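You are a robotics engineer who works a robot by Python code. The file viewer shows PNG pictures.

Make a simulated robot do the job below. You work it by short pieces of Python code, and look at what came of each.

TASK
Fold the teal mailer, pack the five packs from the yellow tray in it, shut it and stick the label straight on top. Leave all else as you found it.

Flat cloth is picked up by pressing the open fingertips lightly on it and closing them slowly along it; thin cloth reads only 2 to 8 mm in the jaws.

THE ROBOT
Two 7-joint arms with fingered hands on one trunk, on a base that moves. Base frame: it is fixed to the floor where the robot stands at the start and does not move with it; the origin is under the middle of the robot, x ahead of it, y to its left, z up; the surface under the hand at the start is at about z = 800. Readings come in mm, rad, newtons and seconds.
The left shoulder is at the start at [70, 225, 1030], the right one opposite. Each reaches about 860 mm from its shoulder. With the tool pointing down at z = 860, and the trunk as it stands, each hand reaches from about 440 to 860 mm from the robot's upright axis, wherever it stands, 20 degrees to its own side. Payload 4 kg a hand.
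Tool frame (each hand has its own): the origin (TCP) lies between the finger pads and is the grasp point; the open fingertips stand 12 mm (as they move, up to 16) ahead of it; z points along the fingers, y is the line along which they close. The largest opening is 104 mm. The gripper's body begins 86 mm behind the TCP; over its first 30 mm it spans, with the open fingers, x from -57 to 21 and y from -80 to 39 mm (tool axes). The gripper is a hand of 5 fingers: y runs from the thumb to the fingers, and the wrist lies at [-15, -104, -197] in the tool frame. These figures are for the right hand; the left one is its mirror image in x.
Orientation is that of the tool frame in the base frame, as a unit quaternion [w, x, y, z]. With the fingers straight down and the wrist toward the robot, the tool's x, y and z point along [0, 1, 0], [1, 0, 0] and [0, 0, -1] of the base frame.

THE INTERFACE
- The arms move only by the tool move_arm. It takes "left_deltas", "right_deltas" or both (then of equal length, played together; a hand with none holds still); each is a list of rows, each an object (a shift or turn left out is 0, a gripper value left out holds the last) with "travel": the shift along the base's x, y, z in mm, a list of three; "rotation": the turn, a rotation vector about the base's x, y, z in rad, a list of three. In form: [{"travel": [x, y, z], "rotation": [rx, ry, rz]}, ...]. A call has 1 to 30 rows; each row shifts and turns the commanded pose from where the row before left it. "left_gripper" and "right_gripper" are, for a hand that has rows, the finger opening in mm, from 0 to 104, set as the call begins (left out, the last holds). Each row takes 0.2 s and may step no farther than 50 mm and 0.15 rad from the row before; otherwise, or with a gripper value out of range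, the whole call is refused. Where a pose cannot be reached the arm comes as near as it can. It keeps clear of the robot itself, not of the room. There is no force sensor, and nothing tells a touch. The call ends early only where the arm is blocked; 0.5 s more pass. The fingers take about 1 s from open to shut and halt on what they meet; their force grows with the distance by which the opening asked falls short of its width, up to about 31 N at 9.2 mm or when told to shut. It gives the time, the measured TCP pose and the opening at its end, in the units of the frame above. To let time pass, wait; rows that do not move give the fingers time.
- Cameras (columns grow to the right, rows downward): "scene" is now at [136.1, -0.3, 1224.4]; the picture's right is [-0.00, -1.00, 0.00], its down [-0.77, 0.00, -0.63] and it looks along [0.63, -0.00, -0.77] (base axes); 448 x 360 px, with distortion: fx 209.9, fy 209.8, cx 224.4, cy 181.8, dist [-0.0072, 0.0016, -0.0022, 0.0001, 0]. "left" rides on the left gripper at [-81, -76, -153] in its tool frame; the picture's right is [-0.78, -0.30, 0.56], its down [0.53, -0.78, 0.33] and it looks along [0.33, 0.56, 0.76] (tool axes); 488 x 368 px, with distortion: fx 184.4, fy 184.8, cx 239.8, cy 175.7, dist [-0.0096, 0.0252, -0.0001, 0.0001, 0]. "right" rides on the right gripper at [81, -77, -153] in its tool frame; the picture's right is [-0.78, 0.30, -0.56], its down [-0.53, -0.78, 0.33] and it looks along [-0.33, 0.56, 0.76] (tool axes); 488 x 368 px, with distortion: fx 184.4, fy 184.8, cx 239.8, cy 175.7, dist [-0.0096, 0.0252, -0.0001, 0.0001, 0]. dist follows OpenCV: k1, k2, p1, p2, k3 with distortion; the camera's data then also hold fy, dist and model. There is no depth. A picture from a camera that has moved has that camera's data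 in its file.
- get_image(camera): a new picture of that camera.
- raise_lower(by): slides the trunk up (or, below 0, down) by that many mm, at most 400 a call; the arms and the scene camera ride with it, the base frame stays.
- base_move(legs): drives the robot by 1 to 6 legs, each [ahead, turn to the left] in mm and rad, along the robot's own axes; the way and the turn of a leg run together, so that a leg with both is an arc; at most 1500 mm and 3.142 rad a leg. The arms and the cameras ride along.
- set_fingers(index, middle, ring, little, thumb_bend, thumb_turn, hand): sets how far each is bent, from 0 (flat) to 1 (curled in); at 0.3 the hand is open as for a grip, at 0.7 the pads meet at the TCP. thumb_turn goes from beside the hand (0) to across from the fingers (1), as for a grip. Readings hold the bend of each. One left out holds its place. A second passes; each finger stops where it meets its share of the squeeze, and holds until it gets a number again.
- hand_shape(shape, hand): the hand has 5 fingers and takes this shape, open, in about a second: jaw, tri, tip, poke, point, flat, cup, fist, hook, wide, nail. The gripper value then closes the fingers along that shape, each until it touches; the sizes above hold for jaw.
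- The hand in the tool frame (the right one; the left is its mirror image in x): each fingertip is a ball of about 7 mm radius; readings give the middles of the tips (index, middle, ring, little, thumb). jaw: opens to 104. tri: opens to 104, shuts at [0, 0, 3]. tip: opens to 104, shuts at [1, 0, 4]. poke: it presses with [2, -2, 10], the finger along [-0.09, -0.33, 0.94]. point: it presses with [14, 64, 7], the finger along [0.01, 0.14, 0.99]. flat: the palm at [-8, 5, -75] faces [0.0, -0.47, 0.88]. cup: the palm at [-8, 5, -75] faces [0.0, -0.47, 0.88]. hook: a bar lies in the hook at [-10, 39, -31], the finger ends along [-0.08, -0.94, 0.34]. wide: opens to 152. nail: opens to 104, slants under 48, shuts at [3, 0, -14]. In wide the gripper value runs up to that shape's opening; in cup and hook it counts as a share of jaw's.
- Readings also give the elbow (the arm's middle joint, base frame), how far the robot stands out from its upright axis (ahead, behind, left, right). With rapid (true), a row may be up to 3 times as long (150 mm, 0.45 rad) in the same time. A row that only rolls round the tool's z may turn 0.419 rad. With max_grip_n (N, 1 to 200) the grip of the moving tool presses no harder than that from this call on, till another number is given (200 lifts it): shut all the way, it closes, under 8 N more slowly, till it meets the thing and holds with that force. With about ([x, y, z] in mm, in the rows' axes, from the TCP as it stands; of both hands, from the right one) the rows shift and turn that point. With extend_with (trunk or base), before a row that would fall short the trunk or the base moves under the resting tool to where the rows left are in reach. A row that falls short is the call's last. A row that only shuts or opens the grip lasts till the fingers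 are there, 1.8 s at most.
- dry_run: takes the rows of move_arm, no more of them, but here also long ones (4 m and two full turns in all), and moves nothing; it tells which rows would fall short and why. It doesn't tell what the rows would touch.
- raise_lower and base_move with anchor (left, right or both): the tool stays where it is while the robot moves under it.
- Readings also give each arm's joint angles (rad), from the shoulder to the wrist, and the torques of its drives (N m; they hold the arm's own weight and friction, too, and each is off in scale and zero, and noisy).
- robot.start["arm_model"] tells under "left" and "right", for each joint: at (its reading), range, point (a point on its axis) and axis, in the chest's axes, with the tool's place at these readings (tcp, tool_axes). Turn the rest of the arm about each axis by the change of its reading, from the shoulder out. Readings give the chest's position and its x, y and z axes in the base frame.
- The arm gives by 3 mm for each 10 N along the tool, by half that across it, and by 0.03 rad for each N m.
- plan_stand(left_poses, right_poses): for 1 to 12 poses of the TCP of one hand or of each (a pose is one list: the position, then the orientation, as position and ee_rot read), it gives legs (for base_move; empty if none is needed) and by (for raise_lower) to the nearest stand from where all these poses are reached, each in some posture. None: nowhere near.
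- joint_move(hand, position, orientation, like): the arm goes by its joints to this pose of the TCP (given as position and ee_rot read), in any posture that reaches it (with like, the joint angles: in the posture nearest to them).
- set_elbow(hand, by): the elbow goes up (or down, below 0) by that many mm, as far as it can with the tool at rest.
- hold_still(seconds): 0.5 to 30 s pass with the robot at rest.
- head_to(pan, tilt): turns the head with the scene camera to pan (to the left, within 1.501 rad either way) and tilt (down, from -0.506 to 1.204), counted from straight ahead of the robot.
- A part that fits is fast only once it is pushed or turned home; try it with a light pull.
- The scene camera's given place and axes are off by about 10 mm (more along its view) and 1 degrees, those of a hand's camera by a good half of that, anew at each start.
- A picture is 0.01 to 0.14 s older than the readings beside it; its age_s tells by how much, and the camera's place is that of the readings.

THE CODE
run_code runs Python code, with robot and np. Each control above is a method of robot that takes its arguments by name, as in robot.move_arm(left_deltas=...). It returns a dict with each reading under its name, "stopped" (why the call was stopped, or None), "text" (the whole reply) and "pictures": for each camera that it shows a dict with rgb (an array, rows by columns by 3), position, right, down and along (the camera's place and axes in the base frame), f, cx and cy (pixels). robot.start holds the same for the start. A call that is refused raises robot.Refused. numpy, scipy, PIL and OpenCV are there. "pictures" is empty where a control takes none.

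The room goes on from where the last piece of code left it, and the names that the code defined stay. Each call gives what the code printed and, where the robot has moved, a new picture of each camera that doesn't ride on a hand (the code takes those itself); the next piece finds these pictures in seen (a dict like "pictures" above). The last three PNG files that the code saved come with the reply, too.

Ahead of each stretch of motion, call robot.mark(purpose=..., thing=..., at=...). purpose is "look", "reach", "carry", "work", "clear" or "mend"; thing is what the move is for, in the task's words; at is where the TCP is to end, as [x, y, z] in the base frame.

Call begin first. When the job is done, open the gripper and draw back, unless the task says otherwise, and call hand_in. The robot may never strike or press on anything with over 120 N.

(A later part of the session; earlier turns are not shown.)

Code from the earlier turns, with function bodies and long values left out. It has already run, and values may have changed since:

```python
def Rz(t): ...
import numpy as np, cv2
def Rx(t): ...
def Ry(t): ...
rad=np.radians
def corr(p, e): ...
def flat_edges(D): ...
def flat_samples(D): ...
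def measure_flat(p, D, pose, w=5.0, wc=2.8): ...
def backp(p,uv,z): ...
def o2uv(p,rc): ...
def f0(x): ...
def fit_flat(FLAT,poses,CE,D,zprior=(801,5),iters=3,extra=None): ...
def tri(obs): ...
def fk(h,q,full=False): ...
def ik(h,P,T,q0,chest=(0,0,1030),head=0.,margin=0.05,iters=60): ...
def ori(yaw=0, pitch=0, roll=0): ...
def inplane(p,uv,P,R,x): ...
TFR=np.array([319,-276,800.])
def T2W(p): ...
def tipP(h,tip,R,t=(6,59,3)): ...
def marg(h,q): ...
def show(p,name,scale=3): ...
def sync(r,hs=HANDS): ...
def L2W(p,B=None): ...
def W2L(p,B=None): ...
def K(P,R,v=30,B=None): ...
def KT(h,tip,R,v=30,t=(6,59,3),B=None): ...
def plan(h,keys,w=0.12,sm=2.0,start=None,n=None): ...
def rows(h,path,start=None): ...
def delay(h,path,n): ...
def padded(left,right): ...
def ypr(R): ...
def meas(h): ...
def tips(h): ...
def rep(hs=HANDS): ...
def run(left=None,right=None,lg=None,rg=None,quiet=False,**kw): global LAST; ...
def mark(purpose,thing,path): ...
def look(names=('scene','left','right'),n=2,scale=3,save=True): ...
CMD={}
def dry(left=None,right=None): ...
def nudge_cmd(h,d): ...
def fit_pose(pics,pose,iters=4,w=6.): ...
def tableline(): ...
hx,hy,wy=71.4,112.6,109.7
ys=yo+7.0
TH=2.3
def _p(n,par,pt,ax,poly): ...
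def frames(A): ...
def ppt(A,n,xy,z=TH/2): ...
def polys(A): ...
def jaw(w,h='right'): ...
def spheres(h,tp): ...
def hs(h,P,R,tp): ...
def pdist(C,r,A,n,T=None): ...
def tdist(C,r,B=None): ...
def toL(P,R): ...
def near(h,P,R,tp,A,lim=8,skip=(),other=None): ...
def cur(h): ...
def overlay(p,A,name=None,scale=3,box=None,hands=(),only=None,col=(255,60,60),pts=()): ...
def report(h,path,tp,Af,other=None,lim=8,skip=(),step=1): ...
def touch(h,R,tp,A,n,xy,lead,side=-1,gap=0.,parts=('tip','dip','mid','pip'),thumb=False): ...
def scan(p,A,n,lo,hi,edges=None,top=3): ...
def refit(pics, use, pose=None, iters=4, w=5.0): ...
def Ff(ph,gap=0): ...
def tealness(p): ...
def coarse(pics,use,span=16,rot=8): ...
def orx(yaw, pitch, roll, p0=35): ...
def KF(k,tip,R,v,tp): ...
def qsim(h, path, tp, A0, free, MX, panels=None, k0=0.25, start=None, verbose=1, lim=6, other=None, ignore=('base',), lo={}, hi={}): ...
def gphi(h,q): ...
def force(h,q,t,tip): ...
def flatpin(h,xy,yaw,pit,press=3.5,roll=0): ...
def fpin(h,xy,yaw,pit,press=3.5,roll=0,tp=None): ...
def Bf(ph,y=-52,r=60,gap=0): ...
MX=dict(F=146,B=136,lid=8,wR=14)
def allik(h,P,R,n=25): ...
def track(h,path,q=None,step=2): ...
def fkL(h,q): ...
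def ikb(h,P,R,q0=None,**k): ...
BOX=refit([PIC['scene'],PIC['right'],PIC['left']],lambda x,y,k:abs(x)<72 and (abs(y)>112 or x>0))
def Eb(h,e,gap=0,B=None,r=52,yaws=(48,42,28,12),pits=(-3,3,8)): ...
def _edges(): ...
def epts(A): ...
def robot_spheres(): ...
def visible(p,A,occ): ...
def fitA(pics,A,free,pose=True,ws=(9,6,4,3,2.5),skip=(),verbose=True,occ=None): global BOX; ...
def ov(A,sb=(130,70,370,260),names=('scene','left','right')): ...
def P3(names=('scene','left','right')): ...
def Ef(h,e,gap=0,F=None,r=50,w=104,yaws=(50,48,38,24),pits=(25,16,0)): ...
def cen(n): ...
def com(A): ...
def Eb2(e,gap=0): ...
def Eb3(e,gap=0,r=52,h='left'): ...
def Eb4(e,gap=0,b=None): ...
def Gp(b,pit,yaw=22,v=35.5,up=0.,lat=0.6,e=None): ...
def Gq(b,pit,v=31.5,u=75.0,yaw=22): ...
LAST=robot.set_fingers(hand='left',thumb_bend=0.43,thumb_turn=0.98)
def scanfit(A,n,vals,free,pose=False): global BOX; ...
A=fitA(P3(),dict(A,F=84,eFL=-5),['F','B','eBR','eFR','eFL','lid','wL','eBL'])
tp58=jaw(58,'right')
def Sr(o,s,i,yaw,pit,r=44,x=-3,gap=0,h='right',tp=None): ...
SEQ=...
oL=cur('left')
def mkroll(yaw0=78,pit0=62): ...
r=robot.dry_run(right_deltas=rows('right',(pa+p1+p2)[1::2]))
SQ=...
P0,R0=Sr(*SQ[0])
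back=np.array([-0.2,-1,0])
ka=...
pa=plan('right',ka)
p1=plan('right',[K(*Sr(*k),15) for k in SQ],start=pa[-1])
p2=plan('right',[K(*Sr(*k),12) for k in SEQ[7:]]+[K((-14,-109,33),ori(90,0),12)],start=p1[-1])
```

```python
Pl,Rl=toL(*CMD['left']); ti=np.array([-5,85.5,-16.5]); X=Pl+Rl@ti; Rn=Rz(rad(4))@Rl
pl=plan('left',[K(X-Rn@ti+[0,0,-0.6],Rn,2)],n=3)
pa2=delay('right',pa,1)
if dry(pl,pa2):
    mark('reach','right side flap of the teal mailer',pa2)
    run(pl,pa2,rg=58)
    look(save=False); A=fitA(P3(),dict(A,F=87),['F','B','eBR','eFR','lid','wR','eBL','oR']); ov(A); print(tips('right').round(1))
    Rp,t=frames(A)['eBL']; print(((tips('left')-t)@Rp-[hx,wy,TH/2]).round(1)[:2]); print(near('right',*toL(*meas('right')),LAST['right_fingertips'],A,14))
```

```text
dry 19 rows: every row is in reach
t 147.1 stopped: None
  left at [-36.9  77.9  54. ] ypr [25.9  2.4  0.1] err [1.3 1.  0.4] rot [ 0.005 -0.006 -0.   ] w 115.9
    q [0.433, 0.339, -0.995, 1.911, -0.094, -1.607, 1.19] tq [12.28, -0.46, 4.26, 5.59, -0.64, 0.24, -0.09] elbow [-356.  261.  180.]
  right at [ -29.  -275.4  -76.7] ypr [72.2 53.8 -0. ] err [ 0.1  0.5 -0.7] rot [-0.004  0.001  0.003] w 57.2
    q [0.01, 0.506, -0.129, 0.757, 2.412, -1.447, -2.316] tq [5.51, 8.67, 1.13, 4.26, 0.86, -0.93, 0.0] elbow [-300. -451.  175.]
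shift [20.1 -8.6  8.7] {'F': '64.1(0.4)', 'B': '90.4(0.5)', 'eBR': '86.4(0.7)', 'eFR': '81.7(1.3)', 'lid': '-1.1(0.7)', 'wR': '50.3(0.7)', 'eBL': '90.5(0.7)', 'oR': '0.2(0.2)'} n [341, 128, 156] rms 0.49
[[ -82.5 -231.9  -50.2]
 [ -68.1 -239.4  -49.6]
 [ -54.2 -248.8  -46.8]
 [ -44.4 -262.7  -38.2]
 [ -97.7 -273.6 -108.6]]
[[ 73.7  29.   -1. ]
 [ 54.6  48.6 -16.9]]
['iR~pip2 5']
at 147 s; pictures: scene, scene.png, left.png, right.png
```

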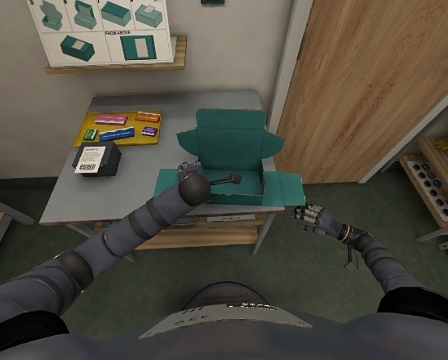

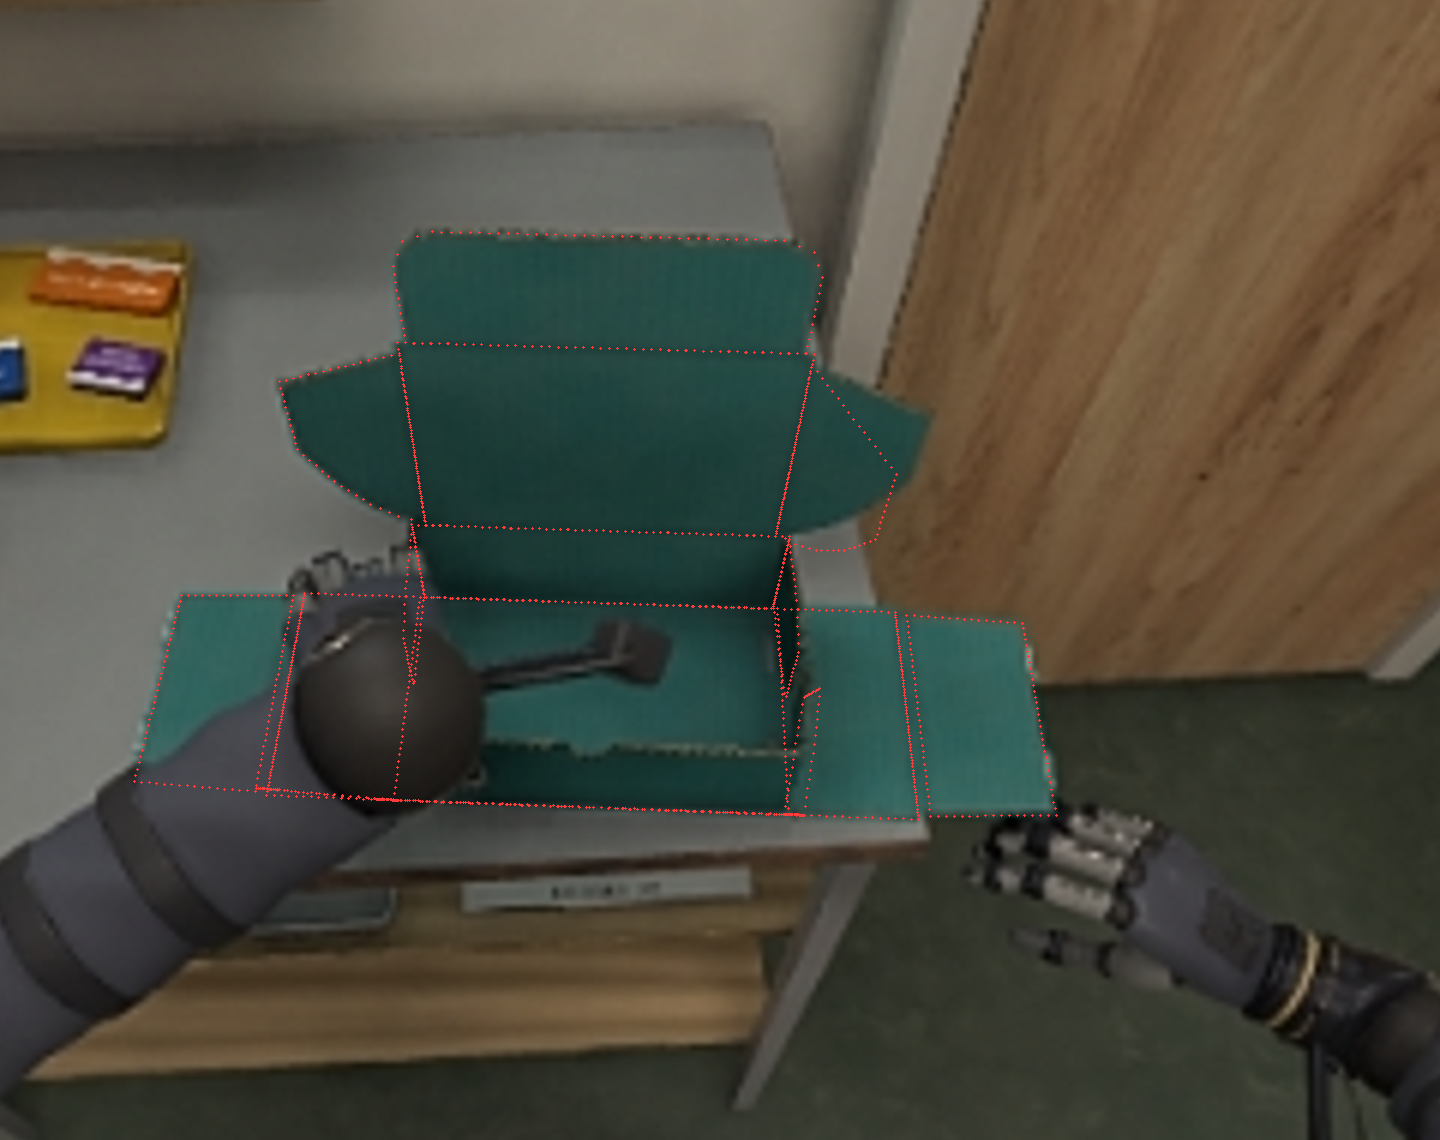

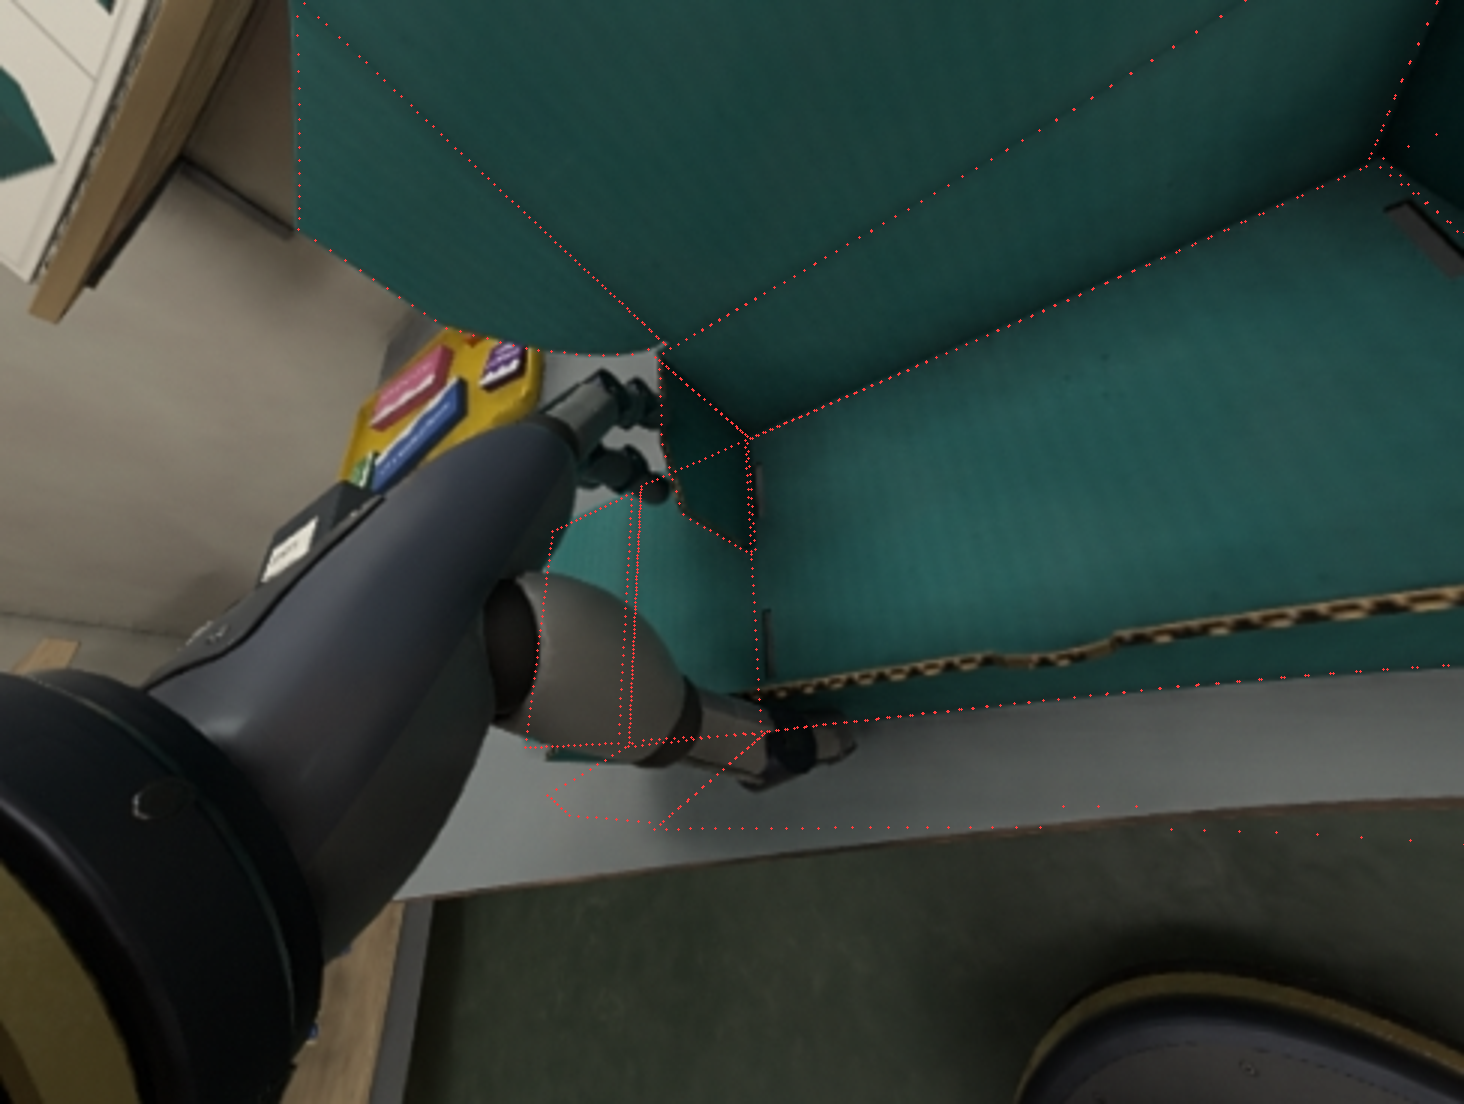

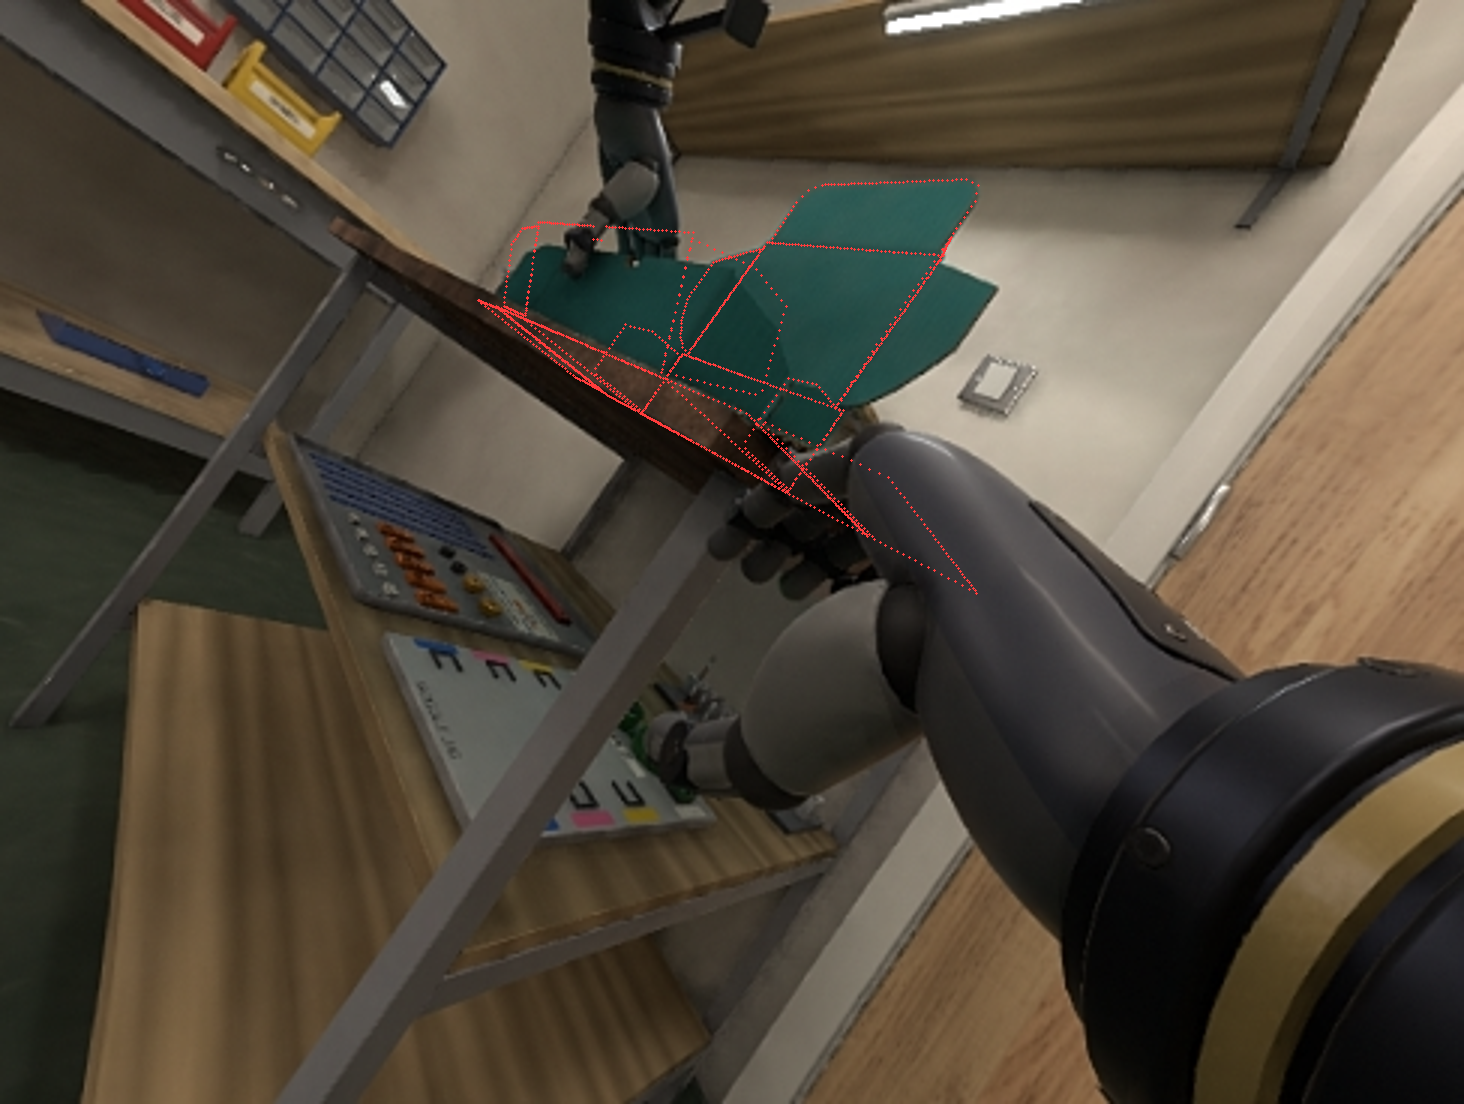

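```python
A=fitA(P3(),dict(A,F=90,wR=8,eFL=-5,eFR=80),['F','B','eBR','eFR','eFL','lid','wR','eBL','oR']); ov(A); print(BOX)
print(LAST['left_fingertips'],LAST['left_bend'],tips('left').round(1)); print(tips('right').round(1)); rep()
print('corner',W2L(TFR).round(1), W2L(T2W([660,0,0])).round(1), W2L(T2W([0,810,0])).round(1))
```

```text
shift [ 0.1  0.2 -0.1] {'F': '90.6(0.3)', 'B': '90.8(0.5)', 'eBR': '86.4(0.6)', 'eFR': '79.0(0.7)', 'eFL': '-7.2(0.6)', 'lid': '-1.6(0.6)', 'wR': '6.1(0.8)', 'eBL': '90.5(0.7)', 'oR': '0.7(0.3)'} n [353, 156, 212] rms 0.42
[ 448.186 -113.477  800.5     -0.267]
[[-9.6, 87.1, -17.0], [11.2, 72.2, 1.7], [28.3, 83.2, -16.3], [46.3, 77.4, -38.3], [-18.8, -41.4, 2.0]] [0.1, 0.22, 0.13, 0.0, 0.33, 1.0] [[ 41.6 110.4  74.7]
 [ 21.9 126.1  55.4]
 [ 26.6 145.4  73.9]
 [ 14.8 160.5  95.6]
 [-77.4  63.5  50.2]]
[[ -82.  -232.2  -50.2]
 [ -67.6 -239.7  -49.6]
 [ -53.8 -249.   -46.8]
 [ -43.9 -263.   -38.2]
 [ -97.1 -274.  -108.6]]
t 147.1 stopped: None
  left at [-43.6  93.8  54. ] ypr [17.4  2.4  0.1] err [1.4 0.8 0.4] rot [ 0.004 -0.007 -0.   ] w 115.9
    q [0.433, 0.339, -0.995, 1.911, -0.094, -1.607, 1.19] tq [12.28, -0.46, 4.26, 5.59, -0.64, 0.24, -0.09] elbow [-332.  322.  180.]
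  right at [ -88.2 -256.8  -76.7] ypr [63.6 53.8 -0. ] err [ 0.1  0.5 -0.7] rot [-0.003  0.001  0.003] w 57.2
    q [0.01, 0.506, -0.129, 0.757, 2.412, -1.447, -2.316] tq [5.51, 8.67, 1.13, 4.26, 0.86, -0.93, 0.0] elbow [-382. -390.  175.]
corner [ -81.8 -190.8   -0.5] [ 574.8 -124.    -0.5] [-163.8  615.    -0.5]
at 147 s; pictures: scene.png, left.png, right.png
```

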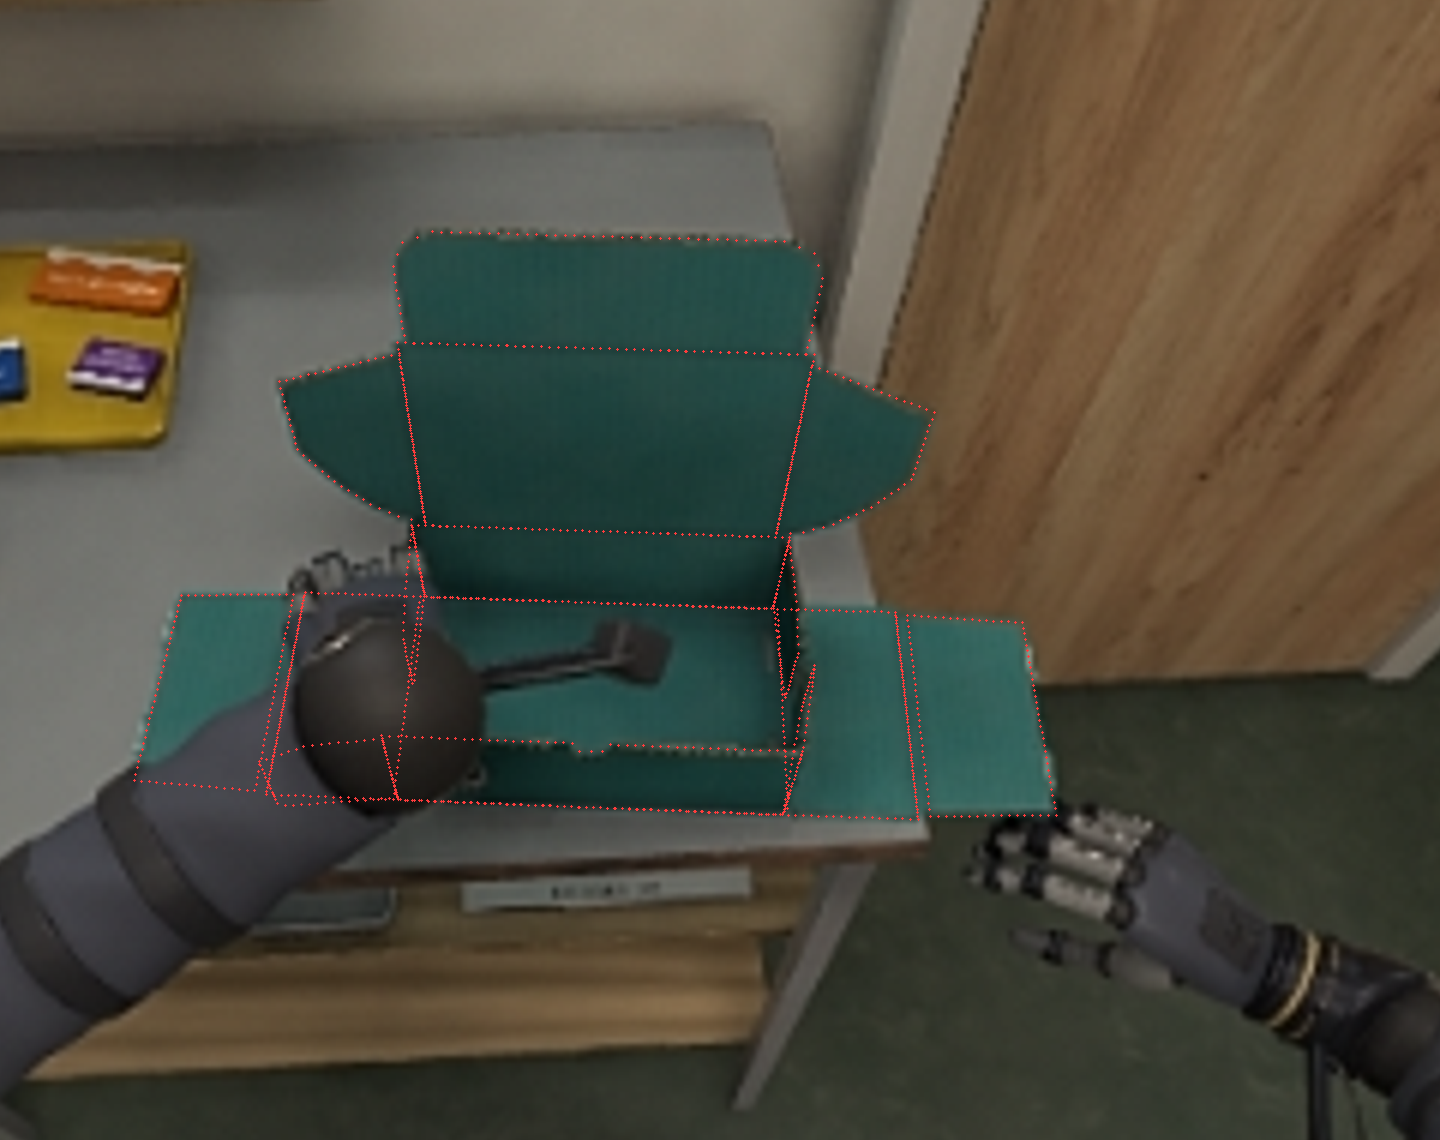

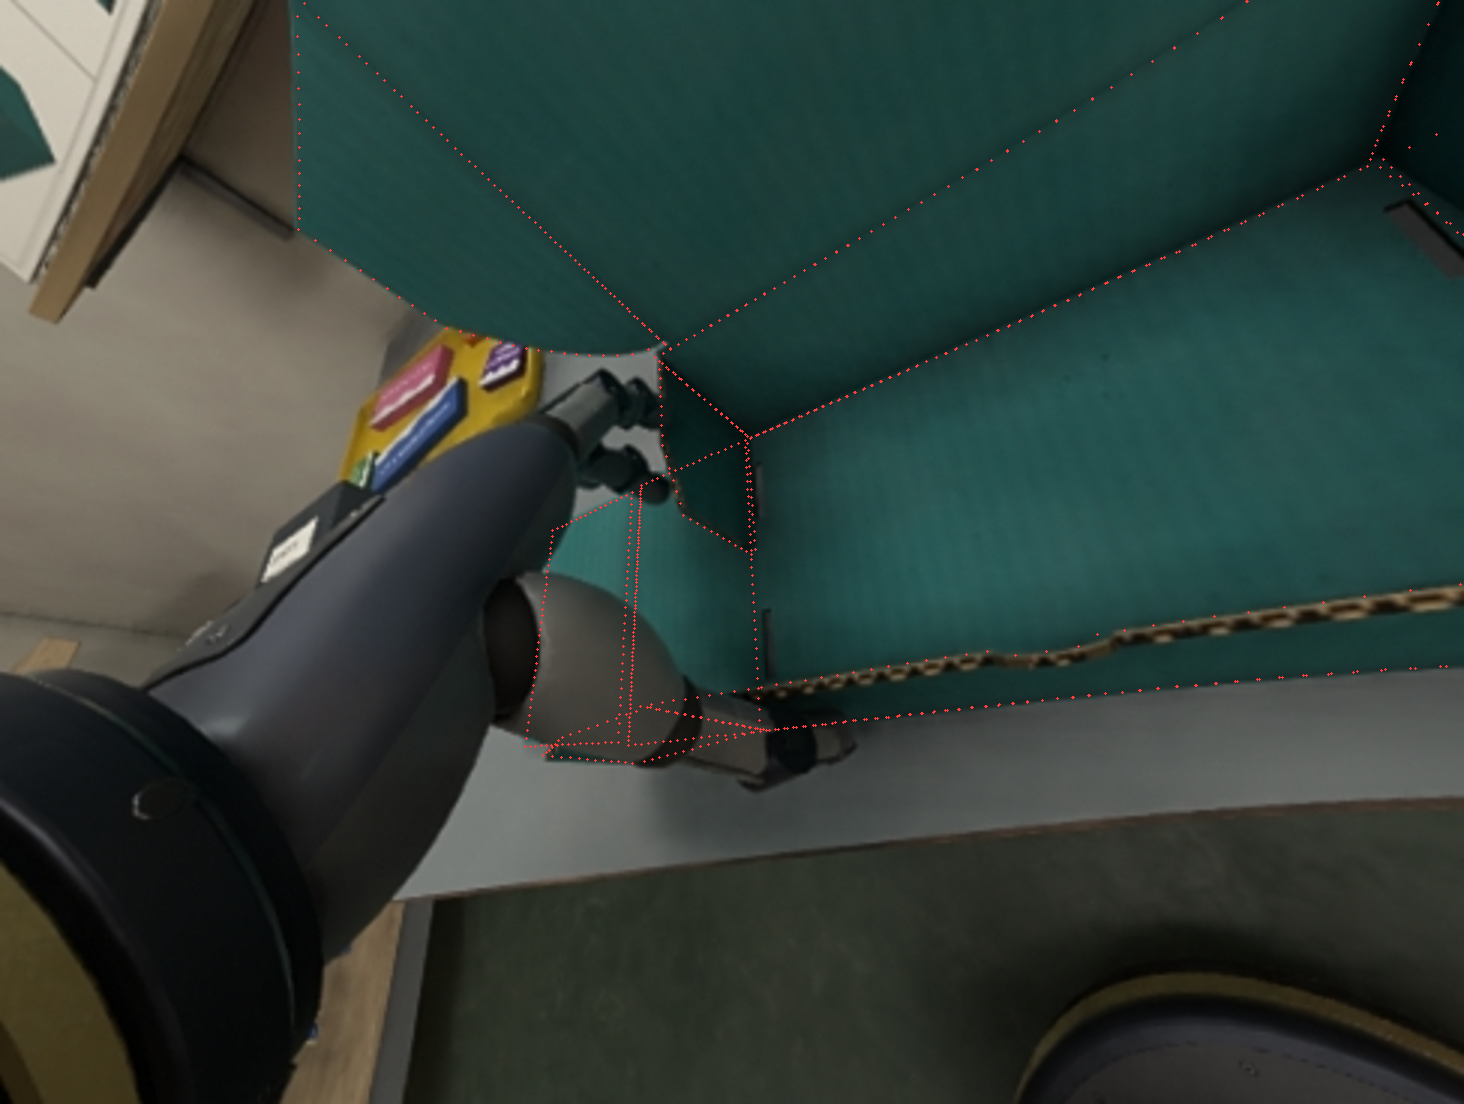

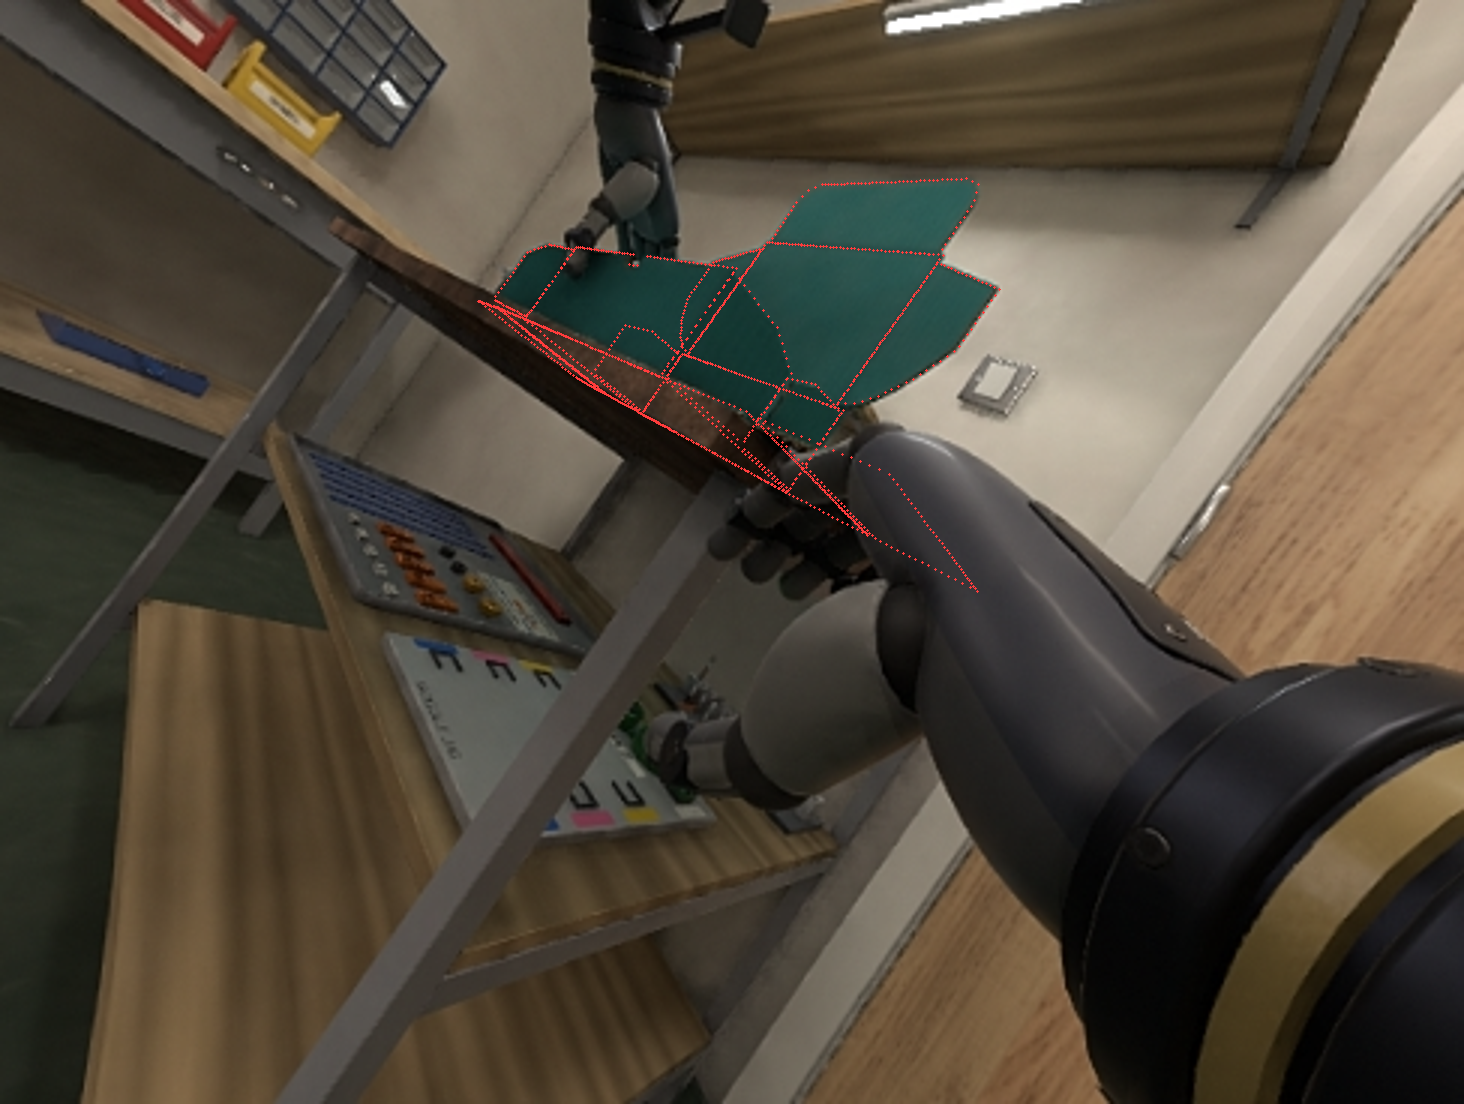

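```python
oL=cur('left')
SQ=[(0,0,0,70,54,56,-22),(12,0,0,73,58,53,-20),(25,0,0,77,62,48,-15),(45,2,0,83,63,44,-8),(60,8,3,87,63,43,-4),(74,14,8,90,61,44,-3),(84,24,17,90,57,45,-3)]
P0,R0=Sr(*SQ[0]); print(P0.round())
k1=[K(P0+[-6,0,-5],R0,20)]+[K(*Sr(*k),15) for k in SQ]
p1=plan('right',k1); print(len(p1))
res,MX2=qsim('right',p1,tp58,dict(A,oR=0),['oR','sR','iR'],MX,other=oL,hi={'oR':90},verbose=2,lim=10)
dry(None,p1); q=track('right',p1,step=4)
```

```text
[ -41. -268.  -72.]
22
0 [ -83. -259.  -76.] {'oR': 0, 'sR': 0, 'iR': 0} ['iR~pip2 4']
2 [ -52. -266.  -75.] {'oR': 0, 'sR': 0, 'iR': 0} ['iR~pip1 3']
4 [ -39. -269.  -53.] {'oR': 6, 'sR': 0, 'iR': 0} ['iR~pip1 -0']
6 [ -35. -266.  -25.] {'oR': 15, 'sR': 0, 'iR': 0} ['iR~pip1 -0']
8 [ -31. -256.    2.] {'oR': 24, 'sR': 1, 'iR': 1} ['iR~pip0 -0']
10 [ -26. -242.   27.] {'oR': 34, 'sR': 3, 'iR': 1} ['iR~mid1 -0']
12 [ -21. -226.   51.] {'oR': 44, 'sR': 5, 'iR': 2} ['iR~dip1 -0']
14 [ -18. -204.   70.] {'oR': 52, 'sR': 10, 'iR': 5} ['iR~dip1 -0']
16 [ -15. -179.   85.] {'oR': 66, 'sR': 10, 'iR': 6} ['iR~tip1 -0']
18 [ -14. -151.   93.] {'oR': 77, 'sR': 15, 'iR': 8} ['iR~tip1 -0']
20 [ -14. -126.   94.] {'oR': 83, 'sR': 23, 'iR': 15} ['iR~tip1 -0']
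21 [ -14. -122.   94.] {'oR': 84, 'sR': 25, 'iR': 17} ['iR~tip1 -0']
dry 22 rows: right hand would fall short: row 4 (row 4: the arm is stretched; short by 5.0 mm and 0.017 rad; another posture of the arm reaches the last pose; with extend_with the robot looks for a place from which the rows are in reach)
0 [ 0.05  0.41  0.13  0.71  2.14 -1.55 -2.26] 0.0 0.46 [-372. -365.  165.]
3 [ 0.44  0.43  0.24  0.17  1.79 -1.77 -2.4 ] 2.1 0.14 [-263. -361.  203.]
4 [ 0.48  0.44  0.26  0.13  1.75 -1.81 -2.4 ] 0.3 0.09 [-253. -363.  210.]
8 [ 0.35  0.41  0.23  0.51  1.92 -1.85 -2.13] 0.0 0.15 [-286. -359.  189.]
12 [ 0.31  0.42  0.1   0.77  2.07 -1.8  -1.94] 0.0 0.21 [-297. -361.  185.]
16 [ 0.3   0.41  0.01  0.96  2.1  -1.72 -1.81] 0.0 0.29 [-298. -354.  181.]
20 [ 0.28  0.38 -0.07  1.14  2.03 -1.57 -1.72] 0.0 0.43 [-303. -343.  175.]
at 147 s; pictures: scene
```

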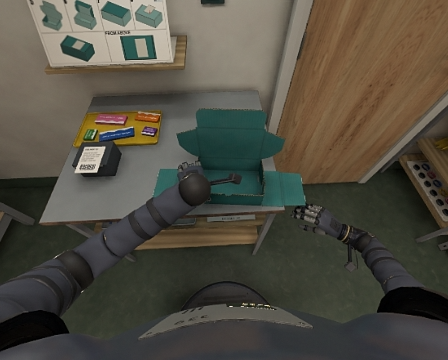

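```python
XR=-25
SQ=[(0,0,0,62,53,56,-32),(12,0,0,65,57,53,-31),(25,0,0,71,60,48,-29),(45,2,0,80,62,44,-27),(60,8,3,86,62,43,XR),(74,14,8,90,60,44,XR),(84,24,17,90,56,45,XR)]
P0,R0=Sr(*SQ[0]); print(P0.round())
k1=[K(P0+[-5,0,-4],R0,18)]+[K(*Sr(*k),15) for k in SQ]
p1=plan('right',k1); print(len(p1))
res,MX2=qsim('right',p1,tp58,dict(A,oR=0),['oR','sR','iR'],MX,other=oL,hi={'oR':90},verbose=3,lim=10)
ok=dry(None,p1); q=track('right',p1,step=4)
```

```text
[ -53. -266.  -72.]
21
0 [ -84. -259.  -76.] {'oR': 0, 'sR': 0, 'iR': 0} ['iR~pip2 4']
3 [ -53. -266.  -60.] {'oR': 5, 'sR': 0, 'iR': 0} ['iR~pip1 -0']
6 [ -48. -262.  -16.] {'oR': 19, 'sR': 0, 'iR': 0} ['iR~pip0 -0']
9 [ -44. -244.   24.] {'oR': 33, 'sR': 4, 'iR': 1} ['iR~pip0 -0']
12 [ -40. -217.   60.] {'oR': 48, 'sR': 7, 'iR': 3} ['iR~dip1 -0']
15 [ -37. -180.   85.] {'oR': 65, 'sR': 10, 'iR': 5} ['iR~tip1 -0']
18 [ -36. -138.   94.] {'oR': 82, 'sR': 18, 'iR': 11} ['iR~tip1 -0']
20 [ -36. -123.   95.] {'oR': 84, 'sR': 25, 'iR': 17} ['iR~tip1 -0']
dry 21 rows: every row is in reach
0 [ 0.03  0.4   0.14  0.74  2.14 -1.53 -2.25] 0.0 0.48 [-379. -363.  163.]
4 [ 0.13  0.35  0.36  0.73  1.92 -1.64 -2.14] 0.0 0.36 [-351. -348.  162.]
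8 [ 0.14  0.39  0.27  0.85  2.01 -1.72 -2.  ] 0.0 0.29 [-344. -357.  167.]
12 [ 0.17  0.42  0.13  0.99  2.09 -1.71 -1.86] 0.0 0.29 [-336. -363.  172.]
16 [ 0.21  0.41  0.01  1.13  2.1  -1.65 -1.75] 0.0 0.35 [-325. -359.  174.]
20 [ 0.2   0.39 -0.07  1.27  2.03 -1.53 -1.68] 0.0 0.48 [-327. -351.  170.]
at 147 s; pictures: scene
```

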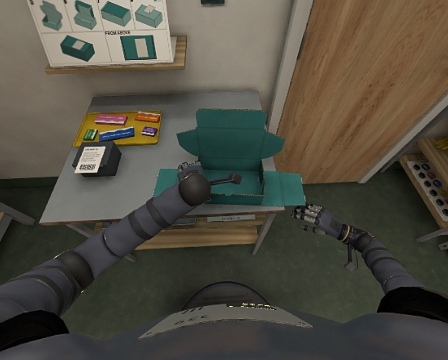

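```python
k1a=[K(P0+[-5,0,-4],R0,18)]+[K(*Sr(*k),15) for k in SQ[:5]]
p1a=plan('right',k1a)
if dry(None,p1a):
    mark('work','right side wall of the teal mailer',p1a)
    run(None,p1a); rep(('left',)); print(LAST['left_fingertips'])
    look(save=False); A=fitA(P3(),dict(A,oR=61,sR=9,iR=4),['F','B','eBR','eFR','lid','oR','sR','iR']); ov(A); print(tips('right').round(1))
```

```text
dry 16 rows: every row is in reach
t 151.5 stopped: None
  right at [ -35.5 -193.9   79.7] ypr [86.1 61.8  0.2] err [ 1.9 -0.2  0.7] rot [-0.003  0.004  0.002] w 57.1
    q [0.209, 0.597, -0.257, 1.066, 2.414, -1.552, -1.92] tq [10.81, 8.45, 2.32, 4.93, 1.17, -0.64, -0.02] elbow [-321. -407.  199.]
t 151.5 stopped: None
  left at [-43.4  93.4  53.2] ypr [17.5  2.1  0.1] err [ 1.6  0.5 -0.4] rot [ 0.003 -0.001  0.002] w 105.1
    q [0.435, 0.337, -0.993, 1.906, -0.087, -1.607, 1.189] tq [13.59, -1.16, 4.68, 7.09, -0.82, 0.39, -0.1] elbow [-332.  319.  182.]
[[-9.1, 84.9, -14.3], [9.9, 72.7, 0.8], [28.3, 83.2, -16.3], [46.3, 77.4, -38.3], [-6.5, -34.7, -5.3]]
shift [-15.1  -4.    1.9] {'F': '108.5(0.5)', 'B': '94.6(0.6)', 'eBR': '121.8(1.0)', 'eFR': '70.7(6.2)', 'lid': '-7.4(1.0)', 'oR': '81.1(1.6)', 'sR': '-18.7(10.4)', 'iR': '-20.6(10.3)'} n [143, 70, 26] rms 0.62
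[[ -29.9 -168.   109.4]
 [ -13.8 -170.   109.9]
 [   2.5 -174.3  112.2]
 [  16.5 -185.   119.6]
 [ -28.7 -203.8   45.4]]
at 152 s; pictures: scene, scene.png, left.png, right.png
```

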